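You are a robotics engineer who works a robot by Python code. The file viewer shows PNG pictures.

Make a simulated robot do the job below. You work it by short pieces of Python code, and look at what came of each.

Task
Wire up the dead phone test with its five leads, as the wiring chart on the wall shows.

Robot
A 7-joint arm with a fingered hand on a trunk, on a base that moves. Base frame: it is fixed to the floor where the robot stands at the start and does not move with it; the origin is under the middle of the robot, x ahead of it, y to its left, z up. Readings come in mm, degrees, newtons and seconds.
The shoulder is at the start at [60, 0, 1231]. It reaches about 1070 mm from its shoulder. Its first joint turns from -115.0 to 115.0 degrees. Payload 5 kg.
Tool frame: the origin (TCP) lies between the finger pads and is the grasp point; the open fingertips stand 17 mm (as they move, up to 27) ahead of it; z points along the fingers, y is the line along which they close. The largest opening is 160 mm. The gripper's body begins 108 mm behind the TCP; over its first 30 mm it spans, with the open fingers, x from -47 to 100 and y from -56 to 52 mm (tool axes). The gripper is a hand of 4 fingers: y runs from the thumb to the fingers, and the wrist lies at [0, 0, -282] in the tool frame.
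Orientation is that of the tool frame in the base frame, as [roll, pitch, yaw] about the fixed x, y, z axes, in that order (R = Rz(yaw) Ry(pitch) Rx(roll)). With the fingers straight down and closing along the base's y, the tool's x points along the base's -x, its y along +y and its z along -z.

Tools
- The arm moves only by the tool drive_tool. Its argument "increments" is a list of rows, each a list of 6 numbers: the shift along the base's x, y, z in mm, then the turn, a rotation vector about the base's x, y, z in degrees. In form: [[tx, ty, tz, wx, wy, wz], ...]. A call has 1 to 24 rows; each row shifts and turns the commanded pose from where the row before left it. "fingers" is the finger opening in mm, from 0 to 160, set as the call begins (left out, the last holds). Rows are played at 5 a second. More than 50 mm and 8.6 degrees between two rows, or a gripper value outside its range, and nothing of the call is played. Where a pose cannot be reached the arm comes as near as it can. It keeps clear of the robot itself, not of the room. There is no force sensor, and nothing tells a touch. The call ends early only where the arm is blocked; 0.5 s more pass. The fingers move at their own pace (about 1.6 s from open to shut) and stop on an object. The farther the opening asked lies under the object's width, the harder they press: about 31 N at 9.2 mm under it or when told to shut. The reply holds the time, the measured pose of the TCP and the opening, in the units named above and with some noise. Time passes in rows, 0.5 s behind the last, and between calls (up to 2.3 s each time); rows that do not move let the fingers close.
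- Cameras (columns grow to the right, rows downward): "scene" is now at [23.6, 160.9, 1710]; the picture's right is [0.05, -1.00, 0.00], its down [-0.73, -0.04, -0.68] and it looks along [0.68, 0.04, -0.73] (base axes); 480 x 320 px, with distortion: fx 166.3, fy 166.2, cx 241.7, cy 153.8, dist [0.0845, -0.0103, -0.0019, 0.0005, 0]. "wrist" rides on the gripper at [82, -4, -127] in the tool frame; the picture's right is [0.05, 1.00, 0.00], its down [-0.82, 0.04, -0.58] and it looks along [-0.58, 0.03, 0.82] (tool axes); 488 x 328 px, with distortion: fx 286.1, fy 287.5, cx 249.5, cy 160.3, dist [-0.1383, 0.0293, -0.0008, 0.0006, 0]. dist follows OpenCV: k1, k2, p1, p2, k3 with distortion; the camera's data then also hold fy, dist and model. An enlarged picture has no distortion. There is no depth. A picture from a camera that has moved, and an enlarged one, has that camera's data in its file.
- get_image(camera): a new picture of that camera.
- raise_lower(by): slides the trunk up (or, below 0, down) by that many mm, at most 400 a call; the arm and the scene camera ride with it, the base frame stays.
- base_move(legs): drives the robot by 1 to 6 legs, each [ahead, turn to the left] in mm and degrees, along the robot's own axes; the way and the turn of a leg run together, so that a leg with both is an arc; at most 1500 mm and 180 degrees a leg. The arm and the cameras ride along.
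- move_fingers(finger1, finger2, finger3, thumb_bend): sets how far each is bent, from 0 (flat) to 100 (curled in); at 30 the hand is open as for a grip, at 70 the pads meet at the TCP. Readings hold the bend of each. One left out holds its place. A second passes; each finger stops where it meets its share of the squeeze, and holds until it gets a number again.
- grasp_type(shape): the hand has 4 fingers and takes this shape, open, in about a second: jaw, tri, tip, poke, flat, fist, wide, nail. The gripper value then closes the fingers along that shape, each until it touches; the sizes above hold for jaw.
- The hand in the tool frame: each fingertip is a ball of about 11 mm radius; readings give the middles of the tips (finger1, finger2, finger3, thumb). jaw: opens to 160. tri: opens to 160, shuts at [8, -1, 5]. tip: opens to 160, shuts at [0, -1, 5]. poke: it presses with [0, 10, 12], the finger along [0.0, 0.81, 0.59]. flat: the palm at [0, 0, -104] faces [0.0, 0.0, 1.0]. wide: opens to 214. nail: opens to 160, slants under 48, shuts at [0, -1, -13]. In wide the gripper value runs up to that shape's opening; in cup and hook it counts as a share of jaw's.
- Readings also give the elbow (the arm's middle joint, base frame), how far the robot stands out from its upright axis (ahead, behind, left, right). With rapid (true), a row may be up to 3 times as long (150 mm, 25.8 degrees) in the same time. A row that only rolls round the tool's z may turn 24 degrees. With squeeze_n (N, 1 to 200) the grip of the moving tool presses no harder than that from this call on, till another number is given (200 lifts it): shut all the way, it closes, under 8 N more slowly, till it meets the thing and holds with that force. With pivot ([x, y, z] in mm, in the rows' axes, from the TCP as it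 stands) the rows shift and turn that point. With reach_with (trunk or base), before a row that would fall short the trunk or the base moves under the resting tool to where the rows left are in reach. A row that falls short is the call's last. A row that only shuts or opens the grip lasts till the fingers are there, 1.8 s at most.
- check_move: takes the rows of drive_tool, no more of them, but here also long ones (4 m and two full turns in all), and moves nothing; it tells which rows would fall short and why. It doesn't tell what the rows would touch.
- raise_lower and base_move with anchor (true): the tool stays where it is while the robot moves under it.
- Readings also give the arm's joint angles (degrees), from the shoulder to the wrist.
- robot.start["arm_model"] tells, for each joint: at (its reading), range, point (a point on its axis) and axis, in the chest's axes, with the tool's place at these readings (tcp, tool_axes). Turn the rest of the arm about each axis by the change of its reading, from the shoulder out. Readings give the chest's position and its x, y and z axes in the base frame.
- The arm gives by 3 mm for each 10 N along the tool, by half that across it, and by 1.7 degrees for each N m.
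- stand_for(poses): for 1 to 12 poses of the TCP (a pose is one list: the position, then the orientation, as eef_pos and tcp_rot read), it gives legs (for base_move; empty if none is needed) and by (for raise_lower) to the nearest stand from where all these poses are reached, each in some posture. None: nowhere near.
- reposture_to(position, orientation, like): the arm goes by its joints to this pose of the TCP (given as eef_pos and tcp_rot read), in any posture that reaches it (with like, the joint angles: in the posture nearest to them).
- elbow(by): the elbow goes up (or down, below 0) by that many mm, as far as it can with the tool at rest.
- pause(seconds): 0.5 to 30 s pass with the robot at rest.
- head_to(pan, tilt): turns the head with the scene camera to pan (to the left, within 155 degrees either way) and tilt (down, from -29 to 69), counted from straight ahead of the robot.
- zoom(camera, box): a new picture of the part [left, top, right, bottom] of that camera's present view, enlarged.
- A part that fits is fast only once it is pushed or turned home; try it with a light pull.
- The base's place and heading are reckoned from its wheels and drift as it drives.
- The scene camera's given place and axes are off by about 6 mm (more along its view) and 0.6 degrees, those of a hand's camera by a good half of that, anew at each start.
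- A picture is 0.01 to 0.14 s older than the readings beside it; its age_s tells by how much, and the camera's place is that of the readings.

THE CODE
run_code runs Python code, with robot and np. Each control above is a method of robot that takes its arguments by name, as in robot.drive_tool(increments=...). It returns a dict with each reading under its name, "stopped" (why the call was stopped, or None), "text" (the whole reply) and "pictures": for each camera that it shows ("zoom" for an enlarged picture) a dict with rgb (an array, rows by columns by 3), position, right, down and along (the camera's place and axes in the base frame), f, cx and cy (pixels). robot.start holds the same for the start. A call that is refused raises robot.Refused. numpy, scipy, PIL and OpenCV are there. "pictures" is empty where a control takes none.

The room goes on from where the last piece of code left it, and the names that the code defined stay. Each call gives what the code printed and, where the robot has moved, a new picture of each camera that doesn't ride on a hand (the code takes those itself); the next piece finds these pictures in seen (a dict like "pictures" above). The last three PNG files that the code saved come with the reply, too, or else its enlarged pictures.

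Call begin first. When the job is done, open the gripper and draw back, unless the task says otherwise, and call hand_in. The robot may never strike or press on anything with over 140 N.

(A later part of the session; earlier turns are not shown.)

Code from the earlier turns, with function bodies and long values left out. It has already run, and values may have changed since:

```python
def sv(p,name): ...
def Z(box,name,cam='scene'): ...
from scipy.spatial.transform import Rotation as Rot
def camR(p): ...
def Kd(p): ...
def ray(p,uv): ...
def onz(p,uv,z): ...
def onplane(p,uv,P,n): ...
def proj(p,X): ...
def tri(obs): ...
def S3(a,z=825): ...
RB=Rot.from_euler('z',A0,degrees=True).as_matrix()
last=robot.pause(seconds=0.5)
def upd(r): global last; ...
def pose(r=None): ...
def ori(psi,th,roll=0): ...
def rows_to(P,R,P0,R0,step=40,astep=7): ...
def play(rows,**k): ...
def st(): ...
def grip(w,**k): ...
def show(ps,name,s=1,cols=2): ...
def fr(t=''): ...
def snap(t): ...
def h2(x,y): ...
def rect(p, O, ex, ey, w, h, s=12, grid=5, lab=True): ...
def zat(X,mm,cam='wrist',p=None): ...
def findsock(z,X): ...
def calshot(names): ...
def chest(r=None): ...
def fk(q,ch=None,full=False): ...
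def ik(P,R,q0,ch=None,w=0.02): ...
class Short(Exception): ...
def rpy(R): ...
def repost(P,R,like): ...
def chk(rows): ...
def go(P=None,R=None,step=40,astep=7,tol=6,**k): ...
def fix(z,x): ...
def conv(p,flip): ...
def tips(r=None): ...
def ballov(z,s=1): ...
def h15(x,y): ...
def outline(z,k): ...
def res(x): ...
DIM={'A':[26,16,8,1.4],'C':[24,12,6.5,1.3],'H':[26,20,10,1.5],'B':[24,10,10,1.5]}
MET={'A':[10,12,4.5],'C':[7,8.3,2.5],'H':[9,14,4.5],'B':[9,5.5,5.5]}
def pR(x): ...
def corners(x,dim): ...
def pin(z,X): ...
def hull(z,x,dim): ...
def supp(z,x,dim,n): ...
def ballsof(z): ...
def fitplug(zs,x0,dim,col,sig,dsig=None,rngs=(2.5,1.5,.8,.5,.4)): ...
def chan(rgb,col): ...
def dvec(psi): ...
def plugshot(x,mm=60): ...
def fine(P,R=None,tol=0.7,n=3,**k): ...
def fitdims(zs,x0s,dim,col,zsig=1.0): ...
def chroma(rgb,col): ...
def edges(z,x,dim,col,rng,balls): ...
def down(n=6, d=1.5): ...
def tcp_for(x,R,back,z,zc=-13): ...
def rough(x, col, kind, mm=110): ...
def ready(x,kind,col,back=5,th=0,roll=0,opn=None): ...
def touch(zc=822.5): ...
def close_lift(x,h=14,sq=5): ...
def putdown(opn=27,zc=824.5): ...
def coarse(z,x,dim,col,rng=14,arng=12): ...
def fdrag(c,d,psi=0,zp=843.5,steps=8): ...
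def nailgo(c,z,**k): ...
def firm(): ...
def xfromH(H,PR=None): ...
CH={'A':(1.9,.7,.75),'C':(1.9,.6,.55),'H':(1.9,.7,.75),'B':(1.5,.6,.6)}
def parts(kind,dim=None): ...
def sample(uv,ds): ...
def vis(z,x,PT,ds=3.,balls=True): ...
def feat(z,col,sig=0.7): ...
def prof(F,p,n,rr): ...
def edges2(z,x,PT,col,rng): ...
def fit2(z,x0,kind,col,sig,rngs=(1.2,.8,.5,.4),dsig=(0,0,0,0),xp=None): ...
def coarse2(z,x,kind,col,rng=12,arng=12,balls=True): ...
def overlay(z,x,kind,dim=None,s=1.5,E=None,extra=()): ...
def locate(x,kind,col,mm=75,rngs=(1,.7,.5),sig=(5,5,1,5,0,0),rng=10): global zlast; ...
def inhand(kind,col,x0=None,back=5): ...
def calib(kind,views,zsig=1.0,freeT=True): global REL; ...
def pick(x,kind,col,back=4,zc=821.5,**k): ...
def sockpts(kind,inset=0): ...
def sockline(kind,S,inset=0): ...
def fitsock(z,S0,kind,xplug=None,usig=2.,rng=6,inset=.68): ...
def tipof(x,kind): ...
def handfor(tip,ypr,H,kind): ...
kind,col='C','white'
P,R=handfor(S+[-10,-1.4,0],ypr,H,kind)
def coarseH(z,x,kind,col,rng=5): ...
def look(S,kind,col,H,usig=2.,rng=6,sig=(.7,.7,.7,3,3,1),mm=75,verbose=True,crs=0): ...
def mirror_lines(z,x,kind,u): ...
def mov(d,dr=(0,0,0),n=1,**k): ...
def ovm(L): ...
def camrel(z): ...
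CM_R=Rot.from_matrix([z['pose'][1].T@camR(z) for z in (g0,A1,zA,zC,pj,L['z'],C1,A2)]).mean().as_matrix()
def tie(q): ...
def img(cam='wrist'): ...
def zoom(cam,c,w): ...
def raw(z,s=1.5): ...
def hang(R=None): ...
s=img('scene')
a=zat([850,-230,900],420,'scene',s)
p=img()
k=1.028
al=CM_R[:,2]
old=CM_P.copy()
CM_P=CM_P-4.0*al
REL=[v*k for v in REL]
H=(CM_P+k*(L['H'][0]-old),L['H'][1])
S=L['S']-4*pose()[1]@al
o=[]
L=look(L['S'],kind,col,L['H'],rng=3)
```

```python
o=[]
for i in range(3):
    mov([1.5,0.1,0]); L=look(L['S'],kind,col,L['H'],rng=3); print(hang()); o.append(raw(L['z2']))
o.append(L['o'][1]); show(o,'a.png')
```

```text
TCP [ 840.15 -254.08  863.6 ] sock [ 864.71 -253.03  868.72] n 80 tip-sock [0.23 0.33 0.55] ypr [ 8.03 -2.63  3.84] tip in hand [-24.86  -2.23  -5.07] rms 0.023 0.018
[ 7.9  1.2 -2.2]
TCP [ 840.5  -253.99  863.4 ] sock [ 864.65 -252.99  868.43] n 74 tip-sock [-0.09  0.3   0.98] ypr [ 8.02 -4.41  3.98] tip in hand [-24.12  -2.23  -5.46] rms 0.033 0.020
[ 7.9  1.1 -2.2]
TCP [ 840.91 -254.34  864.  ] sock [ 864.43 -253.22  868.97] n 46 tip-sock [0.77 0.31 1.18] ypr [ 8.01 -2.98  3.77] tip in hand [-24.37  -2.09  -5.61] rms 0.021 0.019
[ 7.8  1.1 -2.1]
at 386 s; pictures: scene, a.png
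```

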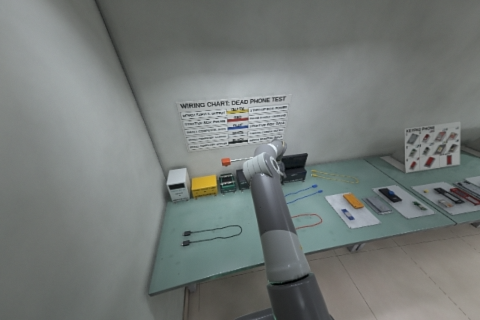

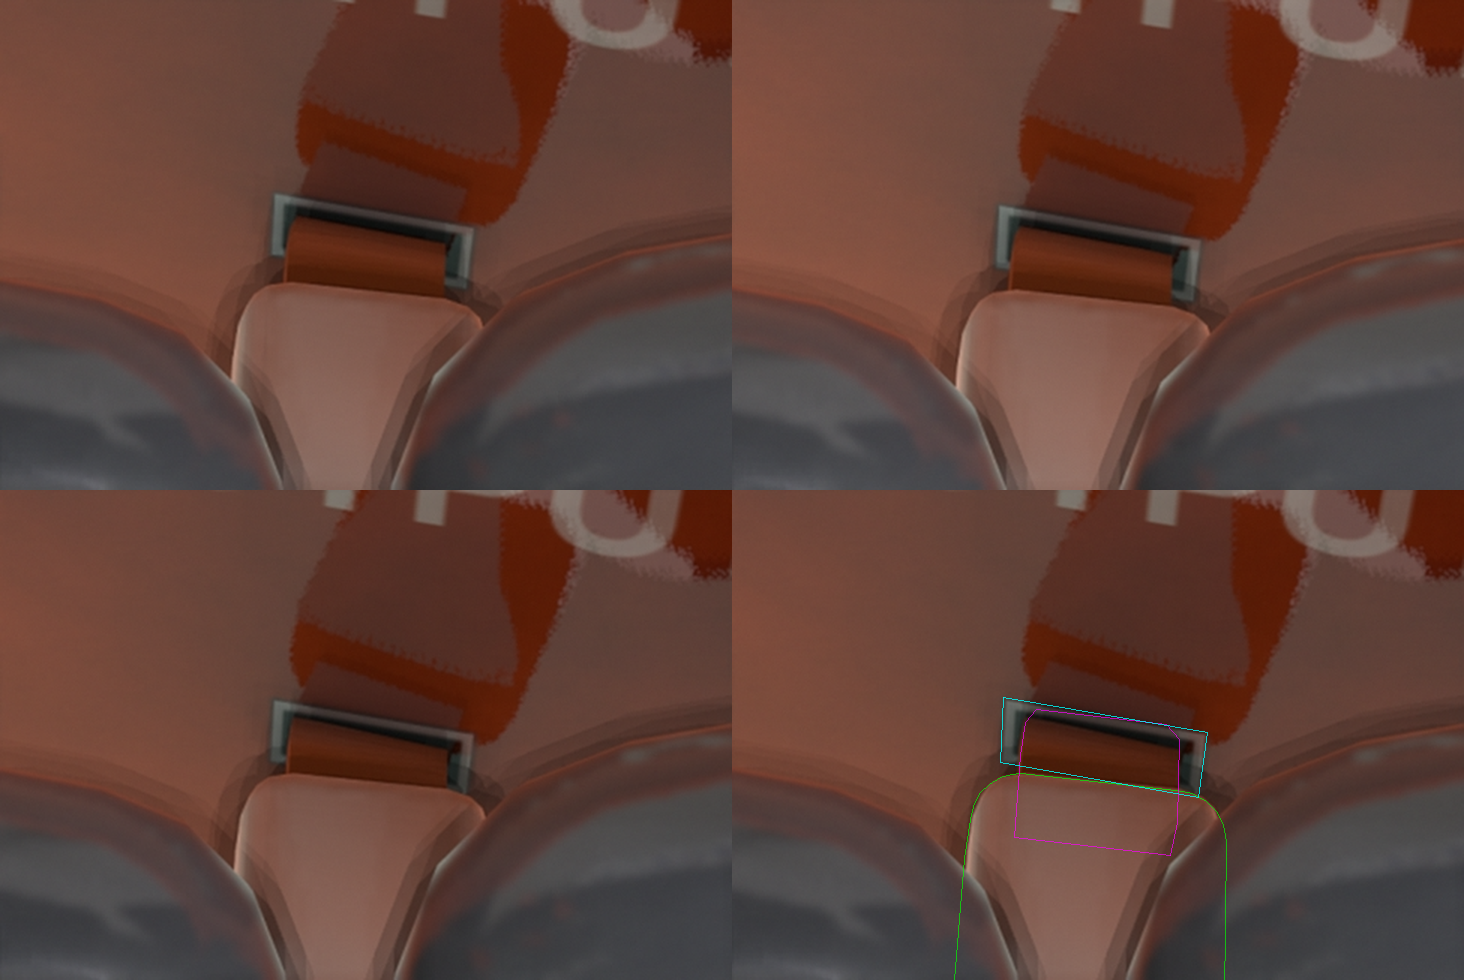

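```python
H=(np.array([-27.0,-2.23,-3.2])-H[1][:,0]*(DIM['C'][0]+MET['C'][0]),H[1]); S=np.array([864.5,-253.1,868.3])
_edges2=edges2; NOMET=[False]
def edges2(z,x,PT,col,rng):
    E,sc=_edges2(z,x,PT,col,rng)
    if NOMET[0]: E[1]=(E[1][0][:0],E[1][1][:0])
    return E,sc
def peek(S,H,mm=45):
    p=img(); x0=xfromH(H); z=zat(x0[:3]+pR(x0)[:,0]*17,75,p=p)
    NOMET[0]=True
    try: x,_,rms,E=fit2(z,x0,kind,col,[.5,1,.2,3,1,1],rngs=(.9,.6,.4))
    finally: NOMET[0]=False
    z2=zat(x[:3]+pR(x)[:,0]*(DIM[kind][0]),mm,p=p)
    try: S2,r2,n=fitsock(z2,S,kind,x,.3,2)
    except Exception as e: S2,n=S,0
    P,R=pose(); print('TCP',P,'hand',hang(),'sock',S2,n,'tip-sock',tipof(x,kind)-S2,'ypr',x[3:],'tip in hand',R.T@(tipof(x,kind)-P))
    return raw(z2)
o=[peek(S,H)]
for i in range(3):
    mov([1.3,0.1,0]); o.append(peek(S,H))
show(o,'a.png')
```

```text
TCP [ 840.91 -254.34  864.  ] hand [ 7.8  1.1 -2.1] sock [ 864.4  -253.22  868.95] 47 tip-sock [ 3.5   0.65 -1.06] ypr [8.21 1.54 2.98] tip in hand [-27.05  -2.03  -3.3 ]
TCP [ 841.   -254.37  863.6 ] hand [ 7.9  1.  -2.1] sock [ 864.42 -253.26  868.84] 47 tip-sock [ 3.51  0.64 -0.98] ypr [8.22 2.18 2.84] tip in hand [-26.97  -2.11  -3.71]
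TCP [ 841.13 -253.99  863.5 ] hand [ 8.   1.  -2.1] sock [ 863.83 -252.65  868.86] 46 tip-sock [ 4.09  0.6  -0.89] ypr [8.5  2.57 2.7 ] tip in hand [-26.86  -1.95  -3.93]
TCP [ 841.51 -254.11  863.6 ] hand [ 8.1  0.9 -2.2] sock [ 864.11 -252.57  868.63] 40 tip-sock [ 4.02  0.51 -0.4 ] ypr [8.69 2.85 2.42] tip in hand [-26.72  -1.88  -4.15]
at 387 s; pictures: scene, a.png
```

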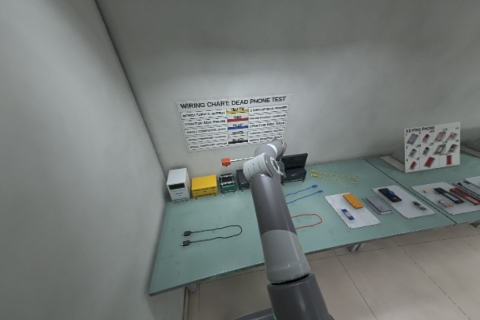

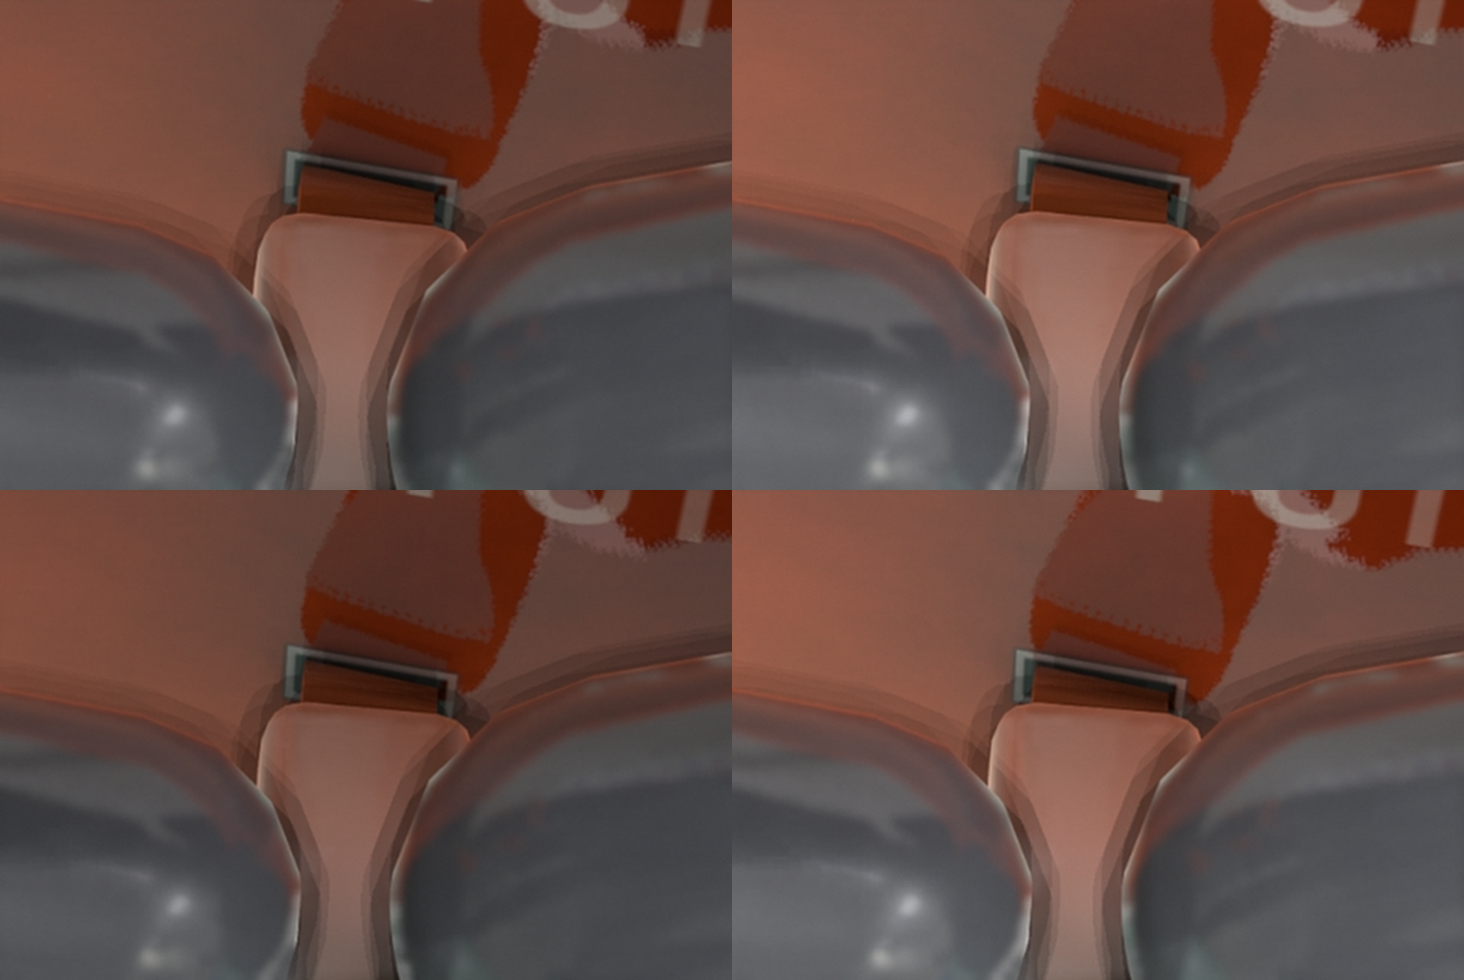

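```python
def swing(dyaw,S,d=(0,0,0),dpitch=0,droll=0,n=2):
    pv=RB@(np.array(S)-pose()[0])
    return mov(d,(droll,-dpitch,dyaw),n,pivot=[float(v) for v in pv])
o=[]
mov([-2.5,-0.4,0]); o.append(peek(S,H))
for i in range(3):
    swing(-1.2,S); o.append(peek(S,H))
show(o,'a.png')
```

```text
TCP [ 841.54 -254.02  863.6 ] hand [ 7.9  1.1 -2.2] sock [ 864.12 -252.62  868.77] 40 tip-sock [ 4.06  0.49 -0.52] ypr [8.43 2.9  2.55] tip in hand [-26.73  -1.95  -4.06]
TCP [ 841.45 -253.67  863.8 ] hand [ 7.6  1.1 -2.2] sock [ 864.14 -252.52  868.79] 43 tip-sock [ 3.96  0.53 -0.49] ypr [8.09 2.65 2.41] tip in hand [-26.72  -2.02  -3.91]
TCP [ 841.48 -253.58  863.7 ] hand [ 7.2  1.4 -2.1] sock [ 863.95 -252.58  869.01] 43 tip-sock [ 4.16  0.51 -0.55] ypr [7.71 3.17 2.73] tip in hand [-26.72  -2.    -4.04]
TCP [ 841.23 -252.75  863.  ] hand [ 6.8  1.6 -2.3] sock [ 863.72 -252.07  868.16] 43 tip-sock [ 4.18  0.53 -0.6 ] ypr [7.23 2.82 2.43] tip in hand [-26.74  -2.1   -3.73]
at 391 s; pictures: scene, a.png
```

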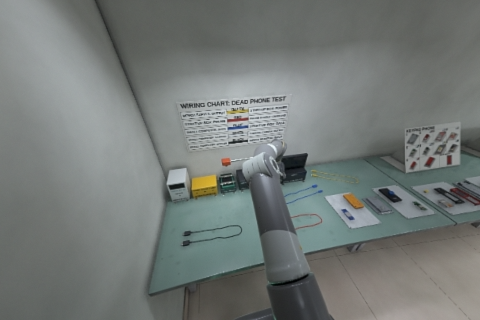

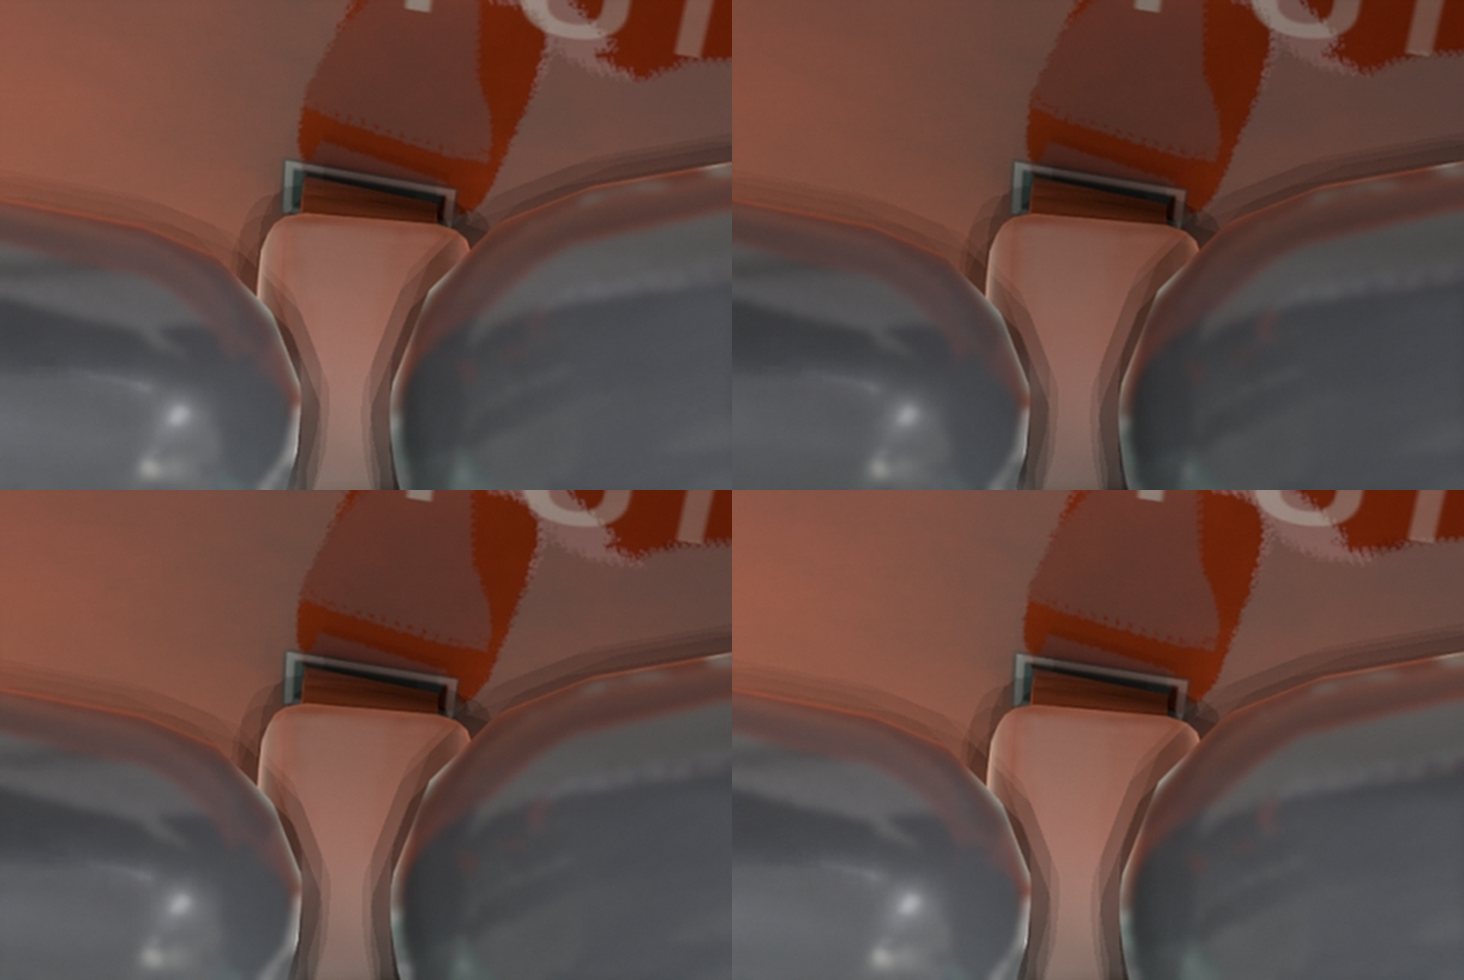

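```python
o=[]
swing(3.2,S,d=(-1.5,0,0)); o.append(peek(S,H))
swing(0,S,dpitch=-2.8,droll=-2.5); o.append(peek(S,H))
mov([2,0,0]); o.append(peek(S,H))
mov([1.5,0,0]); o.append(peek(S,H))
show(o,'a.png')
```

```text
TCP [ 841.23 -253.07  863.3 ] hand [ 7.6  1.1 -2. ] sock [ 863.69 -251.95  868.41] 43 tip-sock [ 4.18  0.56 -0.59] ypr [8.11 2.71 2.56] tip in hand [-26.71  -2.    -3.94]
TCP [ 841.67 -253.96  866.7 ] hand [ 8.7 -1.6 -4. ] sock [ 864.45 -252.62  869.92] 36 tip-sock [ 4.01  0.5  -0.56] ypr [ 8.94 -1.18  1.78] tip in hand [-26.67  -2.47  -3.24]
TCP [ 841.73 -254.08  866.5 ] hand [ 8.5 -1.9 -4.2] sock [ 864.49 -252.42  869.91] 33 tip-sock [ 3.95  0.43 -0.56] ypr [ 9.07 -0.91  1.37] tip in hand [-26.62  -2.15  -3.59]
TCP [ 841.73 -254.08  866.7 ] hand [ 8.6 -2.2 -4.2] sock [ 864.45 -252.43  869.94] 33 tip-sock [ 4.    0.46 -0.64] ypr [ 9.14 -1.4   1.4 ] tip in hand [-26.61  -2.17  -3.48]
at 394 s; pictures: scene, a.png
```

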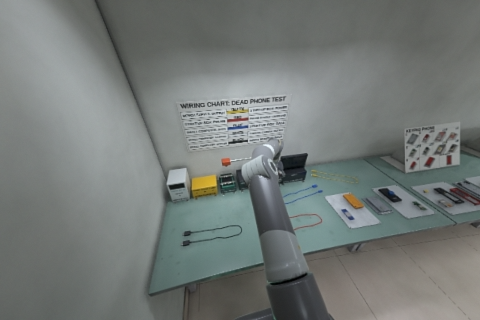

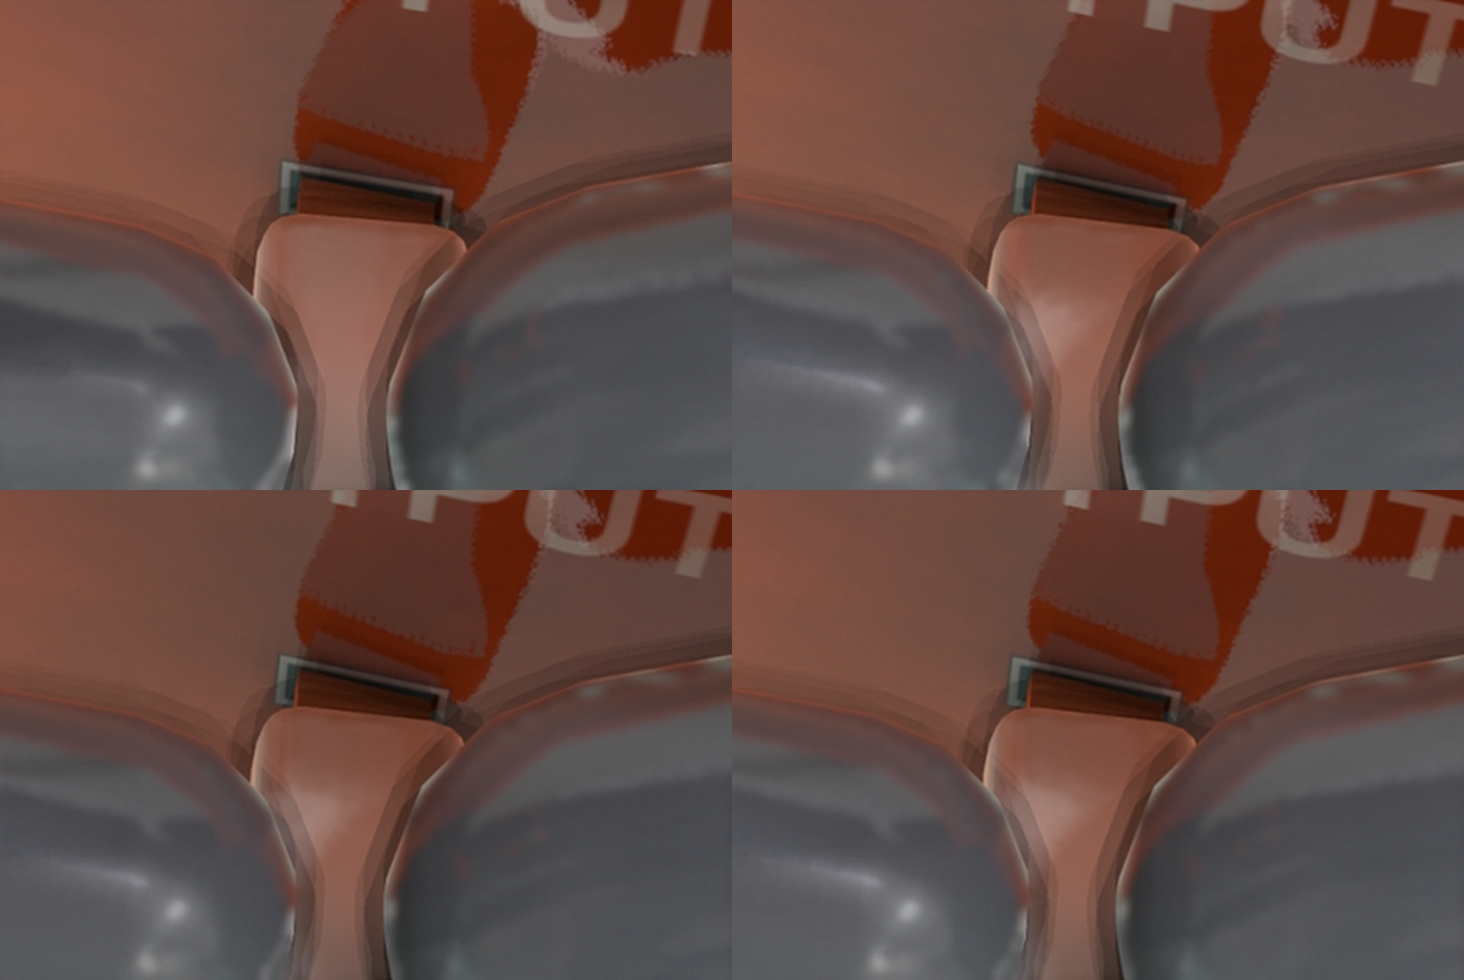

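```python
o=[]
swing(0.4,S,d=(-2,0,0),dpitch=2.0,droll=1.0); o.append(peek(S,H))
mov([-2,0,0]); o.append(peek(S,H))
xs=xfromH(H)
grip(20,squeeze_n=200); upd(robot.pause(seconds=1)); fr(); st()
z=zat(xs[:3]+[17,0,0],75); o+=[raw(z),raw(img())]
show(o,'a.png')
```

```text
TCP [ 841.73 -254.4   864.5 ] hand [ 8.1  0.1 -4. ] sock [ 864.22 -252.95  869.21] 39 tip-sock [ 4.1   0.45 -0.8 ] ypr [8.68 1.33 1.5 ] tip in hand [-26.6   -2.13  -3.73]
TCP [ 841.61 -254.14  864.6 ] hand [ 7.8  0.1 -3.9] sock [ 864.35 -253.02  868.84] 39 tip-sock [ 3.89  0.42 -0.32] ypr [8.18 1.34 1.48] tip in hand [-26.6   -2.34  -3.73]
 nail 19.8 [[30.2, 125.4, -15.3], [-0.2, 19.8, -11.0], [-30.0, 121.6, -12.4], [-0.1, -23.3, -13.6]] [1.0, 70.0, 3.0, 55.0]
P [ 841.48 -252.94  862.8 ] z [ 0.01 -0.06 -1.  ] y [-0.15  0.99 -0.06] w 19.8 q [-3.3, 64.2, -39.8, 62.4, -122.8, -74.2, 67.9] elb [ 519.59  -40.16 1276.2 ] chest [  99.41  -32.54 1136.6 ]
at 398 s; pictures: scene, a.png
```

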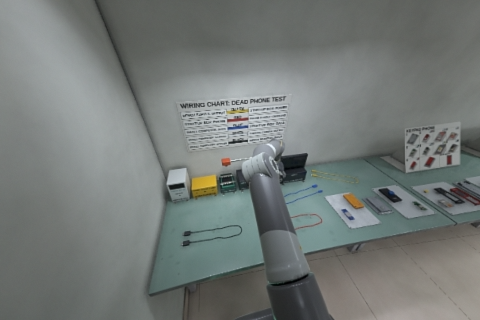

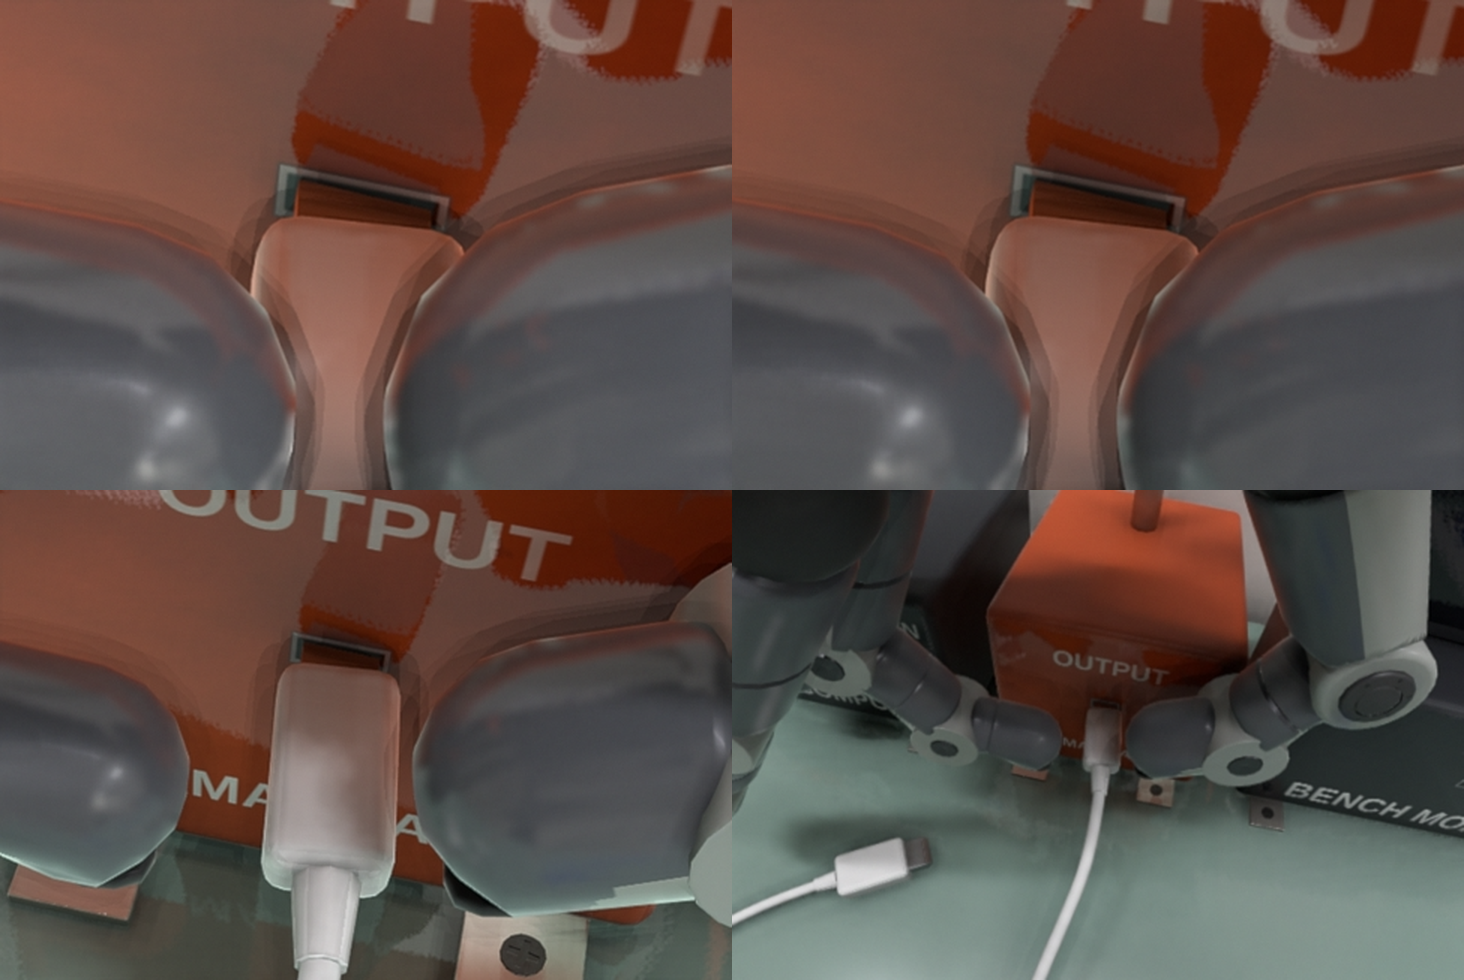

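```python
NOMET[0]=True; x=coarse2(z,xs,kind,col,4,6); xs,_,rms,E=fit2(z,x,kind,col,[2,2,2,5,5,3]); NOMET[0]=False; print(xs,tipof(xs,kind)-S,rms)
grip(34); mov([-4,-1,22],n=2); mov([-40,0,10],n=2)
go([765,-320,890],ori(55,10)); grip(80); st()
p=img(); z=zat([850,-253,868],60,p=p)
NOMET[0]=True; x=coarse2(z,xs,kind,col,5,6); xs2,_,rms,E=fit2(z,x,kind,col,[2,2,2,5,5,3]); NOMET[0]=False; print(xs2,rms)
S2,r2,n=fitsock(z,S,kind,xs2,2,4); print(S2,n,tipof(xs2,kind)-S2)
show([overlay(z,xs2,kind,E=E,extra=[sockline(kind,S2)]),raw(z),raw(p)],'a.png')
```

```text
[ 836.01 -256.8   866.6     7.9     0.89    1.73] [ 3.28  0.7  -1.2 ] 0.010373544111538749
P [ 763.63 -318.73  890.6 ] z [ 0.1   0.14 -0.99] y [-0.82  0.57  0.  ] w 79.5 q [10.7, 52.9, -30.5, 76.0, -120.7, -71.9, 3.2] elb [ 478.11 -115.1  1342.6 ] chest [  99.88  -32.7  1136.6 ]
[ 837.79 -257.63  867.31    8.75    2.72    1.65] 0.013768661596881681
[ 864.48 -254.52  871.77] 58 [ 4.97  1.77 -2.94]
at 405 s; pictures: scene, a.png
```

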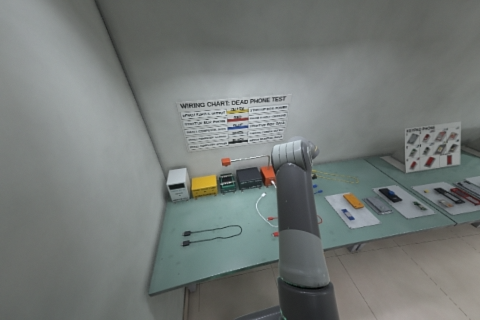

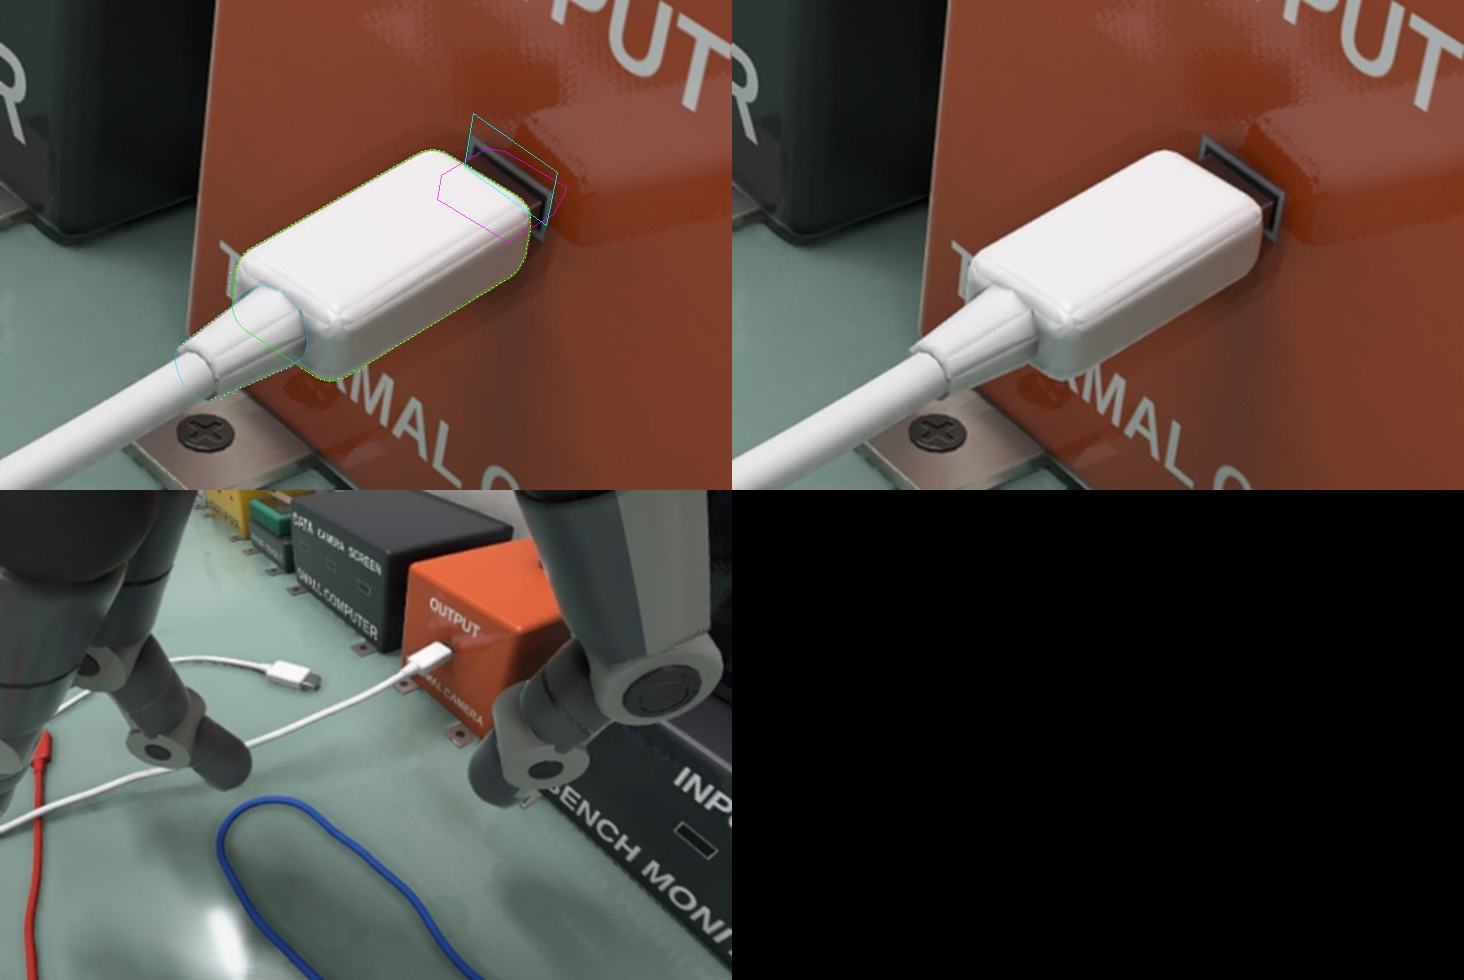

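```python
go([745,-275,900],ori(20,20)); upd(robot.grasp_type(shape='tip')); grip(24)
xs=np.array([836.3,-256.9,867.3,8.3,1.5,1.7])
R=ori(8,45)
def tipP(x,R,back): return x[:3]+pR(x)[:,0]*back-R@np.array([0,-0.5,5.])
go(tipP(xs,R,6)+[-45,-6,30],R); st(); go(tipP(xs,R,6)+[-14,-2,8],R,step=15); st()
def seat(x,mm=70,sig=(1.5,2,2,3,3,1),crs=4):
    z=zat(x[:3]+pR(x)[:,0]*8,mm); NOMET[0]=True
    try:
        if crs:
            best=None
            for dy in np.arange(-crs,crs+.1,2):
                for dz in np.arange(-crs,crs+.1,2):
                    y,_,rms,E=fit2(z,x+[0,dy,dz,0,0,0],kind,col,list(sig),rngs=(1.3,.6)); n=len(E[0][0]); sc_=rms/np.sqrt(n+1)
                    if best is None or sc_<best[0]: best=(sc_,y)
            x1=best[1]
        else: x1=x
        y,_,rms,E=fit2(z,x1,kind,col,list(sig),rngs=(.8,.5,.4),xp=x)
    finally: NOMET[0]=False
    T=tips(); print('plug',y,'rms %.3f'%rms,'balls mid in plug frame',pR(y).T@(.5*(T[1]+T[3])-y[:3]))
    return y,overlay(z,y,kind,E=E)
y,o=seat(xs,crs=2); show([o,raw(img())],'a.png')
```

```text
P [ 794.11 -262.9   900.4 ] z [ 0.7   0.09 -0.71] y [-0.13  0.99 -0.  ] w 24.5 q [17.6, 39.3, -15.0, 110.8, -63.3, -39.7, -31.1] elb [ 417.31 -130.92 1415.4 ] chest [  98.71  -33.05 1138.2 ]
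P [ 825.26 -257.35  878.6 ] z [ 0.7  0.1 -0.7] y [-0.15  0.99 -0.  ] w 24.5 q [17.0, 44.3, -13.7, 105.4, -62.1, -38.8, -31.1] elb [ 438.85 -131.76 1388.4 ] chest [  98.9  -32.8 1138.2]
plug [ 836.35 -256.57  865.12    7.92   -1.28    0.92] rms 0.037 balls mid in plug frame [-8.01  0.48  9.88]
at 413 s; pictures: scene, a.png
```

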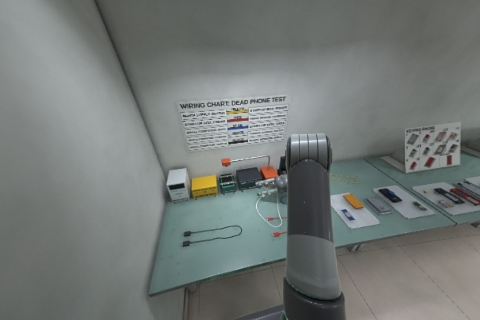

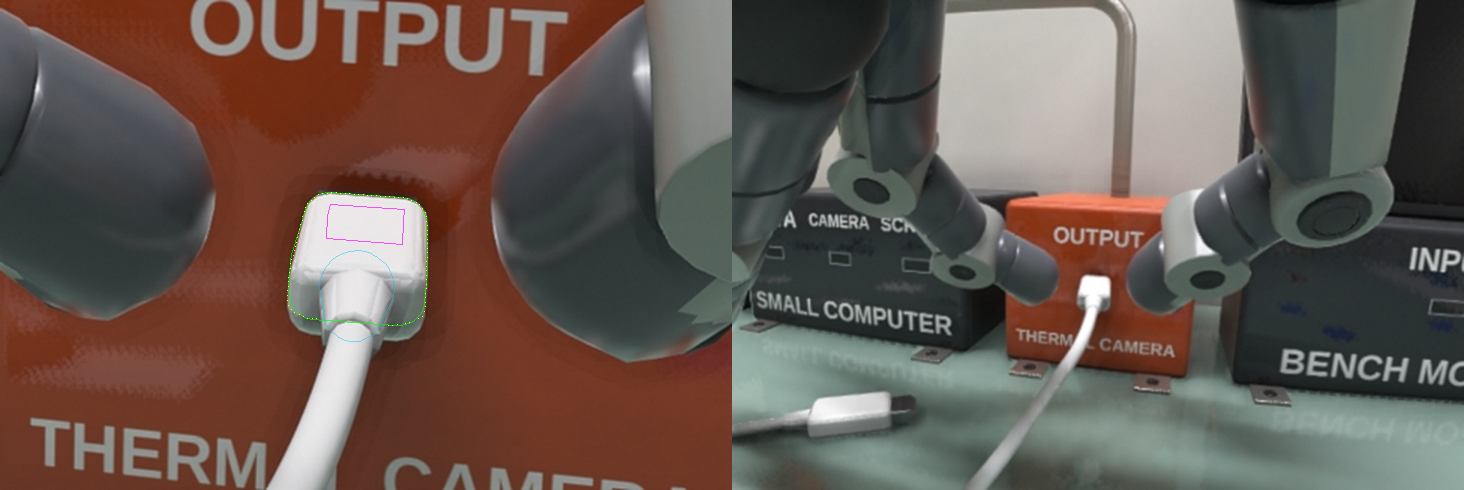

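```python
y[2]-=.8; y[4]=2
mov(pR(y)@np.array([14,-.5,-10.3]),n=3); y,o=seat(y,crs=0); print(hang()); show([o,raw(img())],'a.png')
```

```text
plug [ 836.09 -257.55  864.88    7.77    2.91    1.04] rms 0.016 balls mid in plug frame [6.92 0.74 1.44]
[ 8.6 45.3 -0.2]
at 414 s; pictures: scene, a.png
```

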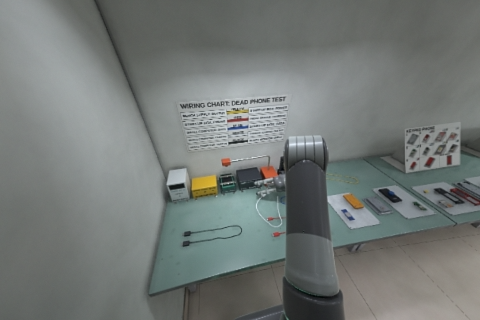

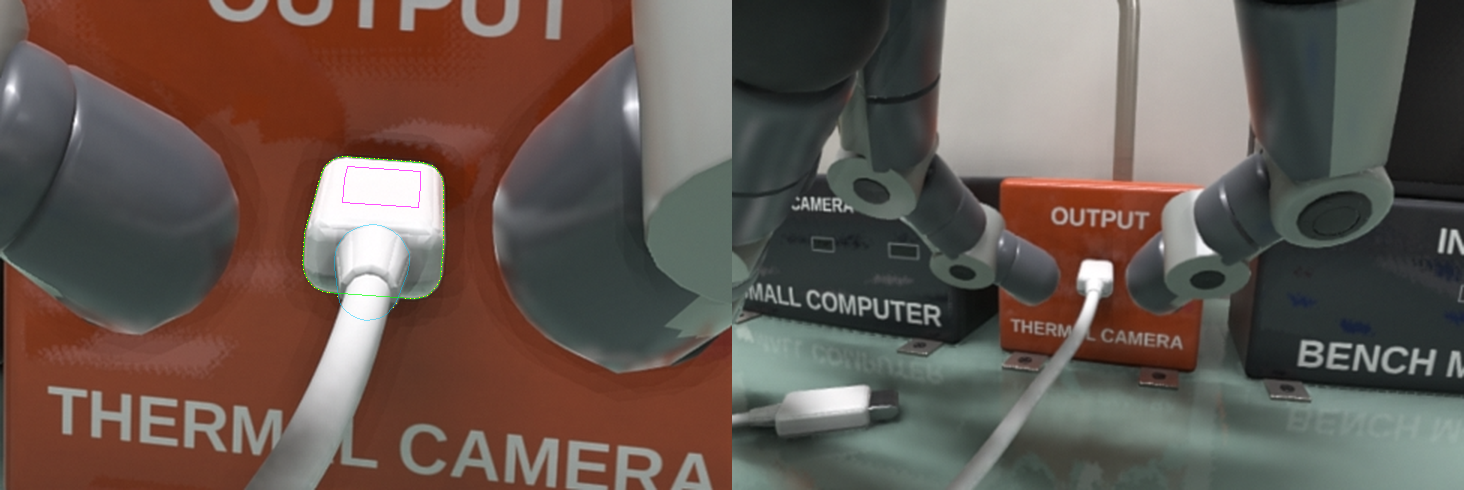

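```python
mov([-.5,-.3,-1.2]); grip(0,squeeze_n=5); upd(robot.pause(seconds=.7)); fr(); y,o1=seat(y,crs=0); print(hang())
firm(); y,o2=seat(y,crs=0); print(hang())
M=y[:3]+pR(y)[:,0]*29.5
swing(-4,M,d=(1,0,0)); y[3]-=4; y[1]+=2; y,o3=seat(y,crs=0); print(hang(),pose()[0])
swing(-4,M,d=(1,0,0)); y[3]-=4; y[1]+=2; y,o4=seat(y,crs=0); print(hang(),pose()[0])
show([o1,o2,o3,o4],'a.png')
```

```text
tip 10.4 [[29.8, 103.6, 0.0], [0.7, 14.4, 5.3], [-30.2, 100.8, 1.9], [0.9, -18.6, 3.3]] [19.0, 68.0, 22.0, 67.0]
plug [ 836.04 -257.87  865.62    8.33   -1.92    0.47] rms 0.016 balls mid in plug frame [ 4.03 -0.75 -1.37]
[ 8.5 45.3 -0.2]
firm w=9.1 fingers 132.5 [[30.7, 127.1, -17.5], [1.0, 13.2, 5.7], [-29.7, 125.4, -16.1], [0.0, -16.0, 2.3]] [0.0, 69.0, 0.0, 67.0]
plug [ 835.97 -257.61  865.39    8.11   -2.62   -0.39] rms 0.025 balls mid in plug frame [ 5.51 -0.31 -1.5 ]
[ 8.6 45.3 -0.2]
plug [ 836.02 -255.12  866.47    4.53   -2.58   -0.41] rms 0.000 balls mid in plug frame [ 5.15 -0.34 -1.12]
[ 4.3 45.2  0.1] [ 838.54 -253.86  868.3 ]
plug [ 835.99 -253.31  866.21    0.43   -2.96   -0.8 ] rms 0.006 balls mid in plug frame [ 5.42 -0.45 -1.92]
[ 0.  45.1  0.4] [ 838.82 -252.38  867.2 ]
at 421 s; pictures: scene, a.png
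```

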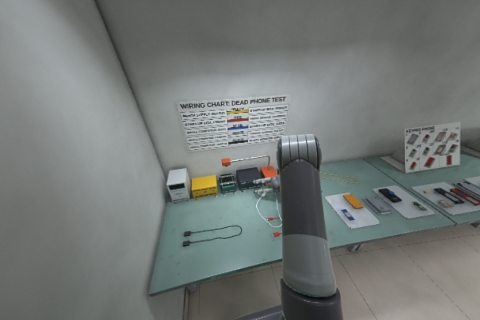

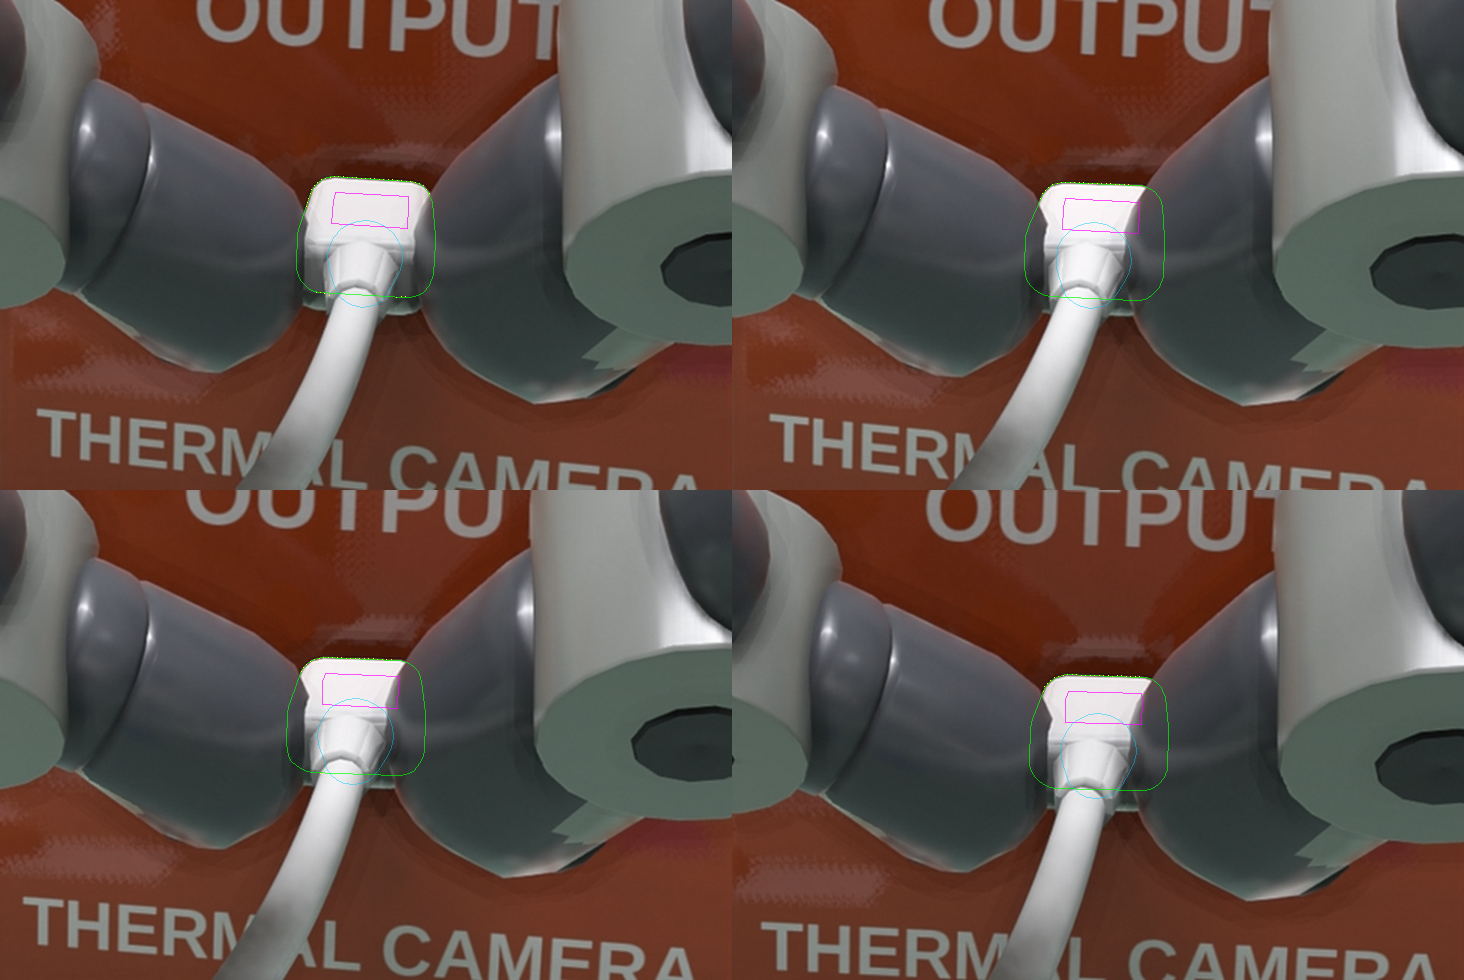

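```python
o=[]
mov([0,0,1.3]); print(pose()[0])
for i in range(5):
    mov([1.6,0,0]); print(pose()[0],hang(),last['fingertips'][1],last['fingertips'][3]); 
    if i!=1: o.append(raw(zat([845,-253,868],70)))
show(o,'a.png')
```

```text
[ 838.92 -251.14  869.2 ]
[ 839.04 -251.08  869.2 ] [-0.1 45.   0.4] [1.0, 13.2, 5.7] [0.0, -16.0, 2.3]
[ 839.3  -251.27  869.  ] [ 0.  45.   0.4] [1.0, 13.2, 5.7] [0.0, -16.0, 2.3]
[ 838.92 -252.09  868.3 ] [-0.1 44.7  0.4] [1.0, 13.2, 5.7] [0.0, -16.0, 2.3]
[ 842.08 -252.41  867.5 ] [ 0.  44.7  0.4] [1.0, 13.2, 5.7] [0.0, -16.0, 2.3]
[ 842.43 -252.63  867.8 ] [ 0.  44.7  0.4] [1.0, 13.2, 5.7] [0.0, -16.0, 2.3]
at 424 s; pictures: scene, a.png
```

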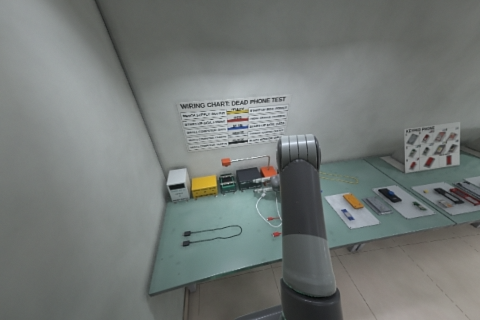

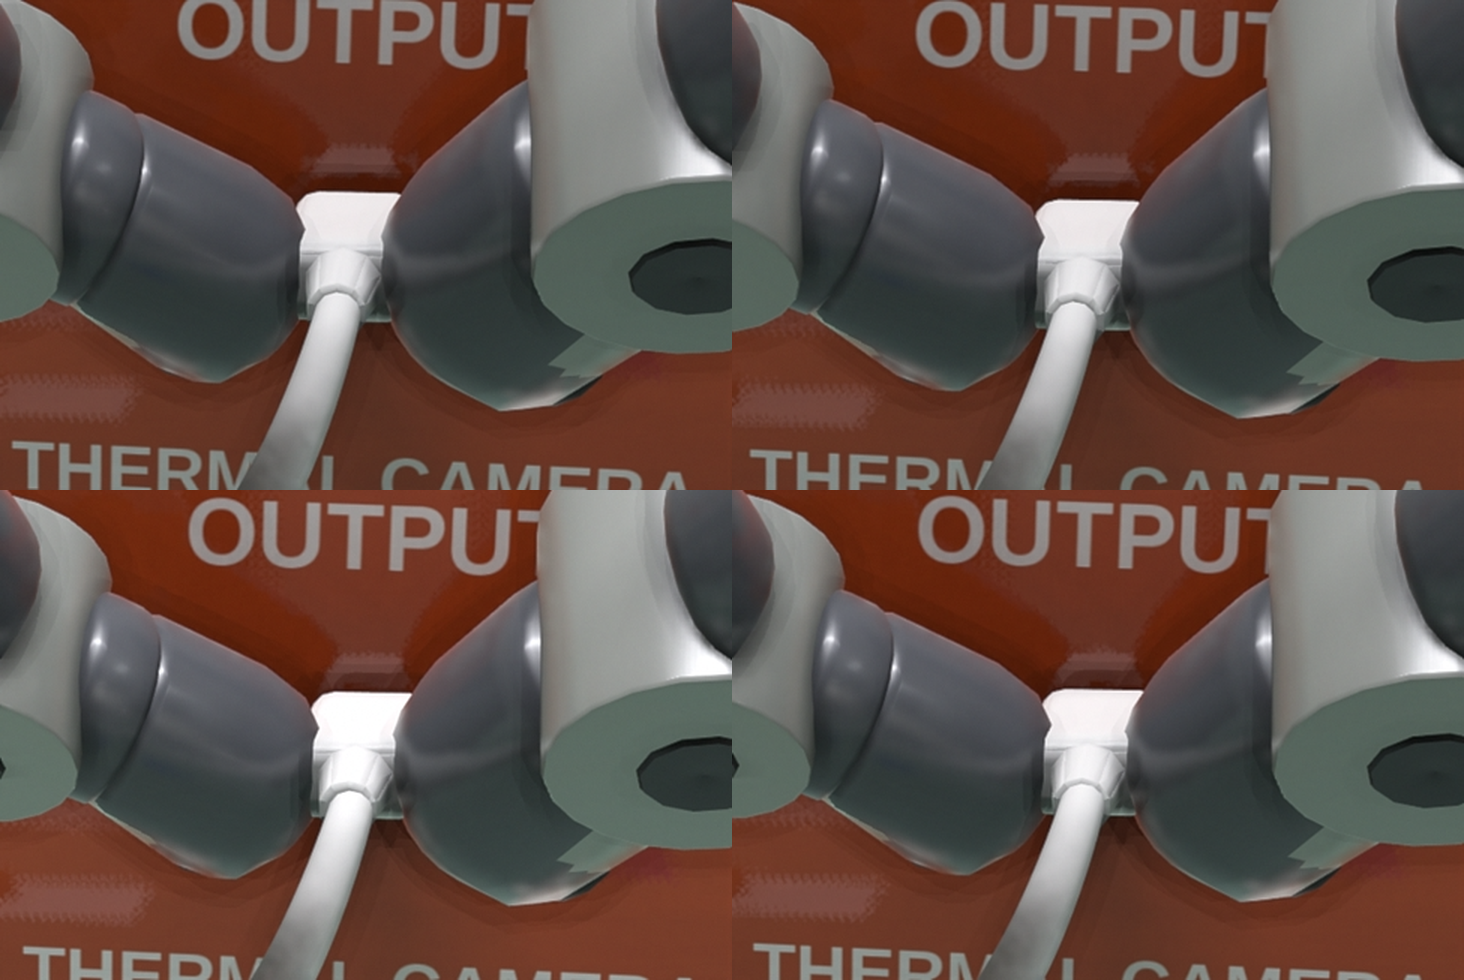

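```python
mov([-5.5,0,0],n=2); print(pose()[0]); grip(26,squeeze_n=200); upd(robot.pause(seconds=.5)); print(pose()[0])
mov([-25,0,25],n=3); go([770,-300,910],ori(20,20)); go([770,-335,890],ori(70,10)); grip(80); st()
def sideview(S,x0=None,mm=60):
    if x0 is None: x0=np.r_[S-[DIM[kind][0]+.3,0,0],0,0,0]
    z=zat(S-[12,0,0],mm); NOMET[0]=True
    try: x=coarse2(z,x0,kind,col,5,6); x,_,rms,E=fit2(z,x,kind,col,[2,2,2,5,5,3])
    finally: NOMET[0]=False
    print('plug',x,'front',x[:3]+pR(x)[:,0]*DIM[kind][0],rms); return [overlay(z,x,kind,E=E),raw(z)]
show(sideview(S)+[raw(img())],'a.png')
```

```text
[ 841.76 -252.41  867.8 ]
[ 844.39 -251.49  869.5 ]
P [ 768.92 -332.3   890.1 ] z [ 0.06  0.16 -0.98] y [-0.94  0.34 -0.  ] w 79.0 q [15.8, 55.2, -25.1, 69.2, -124.6, -76.6, -6.8] elb [ 478.1  -141.44 1330.2 ] chest [  99.98  -32.1  1138.2 ]
plug [ 840.36 -253.65  868.36    0.15   -0.46   -1.58] front [ 865.63 -253.58  868.15] 0.01884208003060751
at 432 s; pictures: scene, a.png
```

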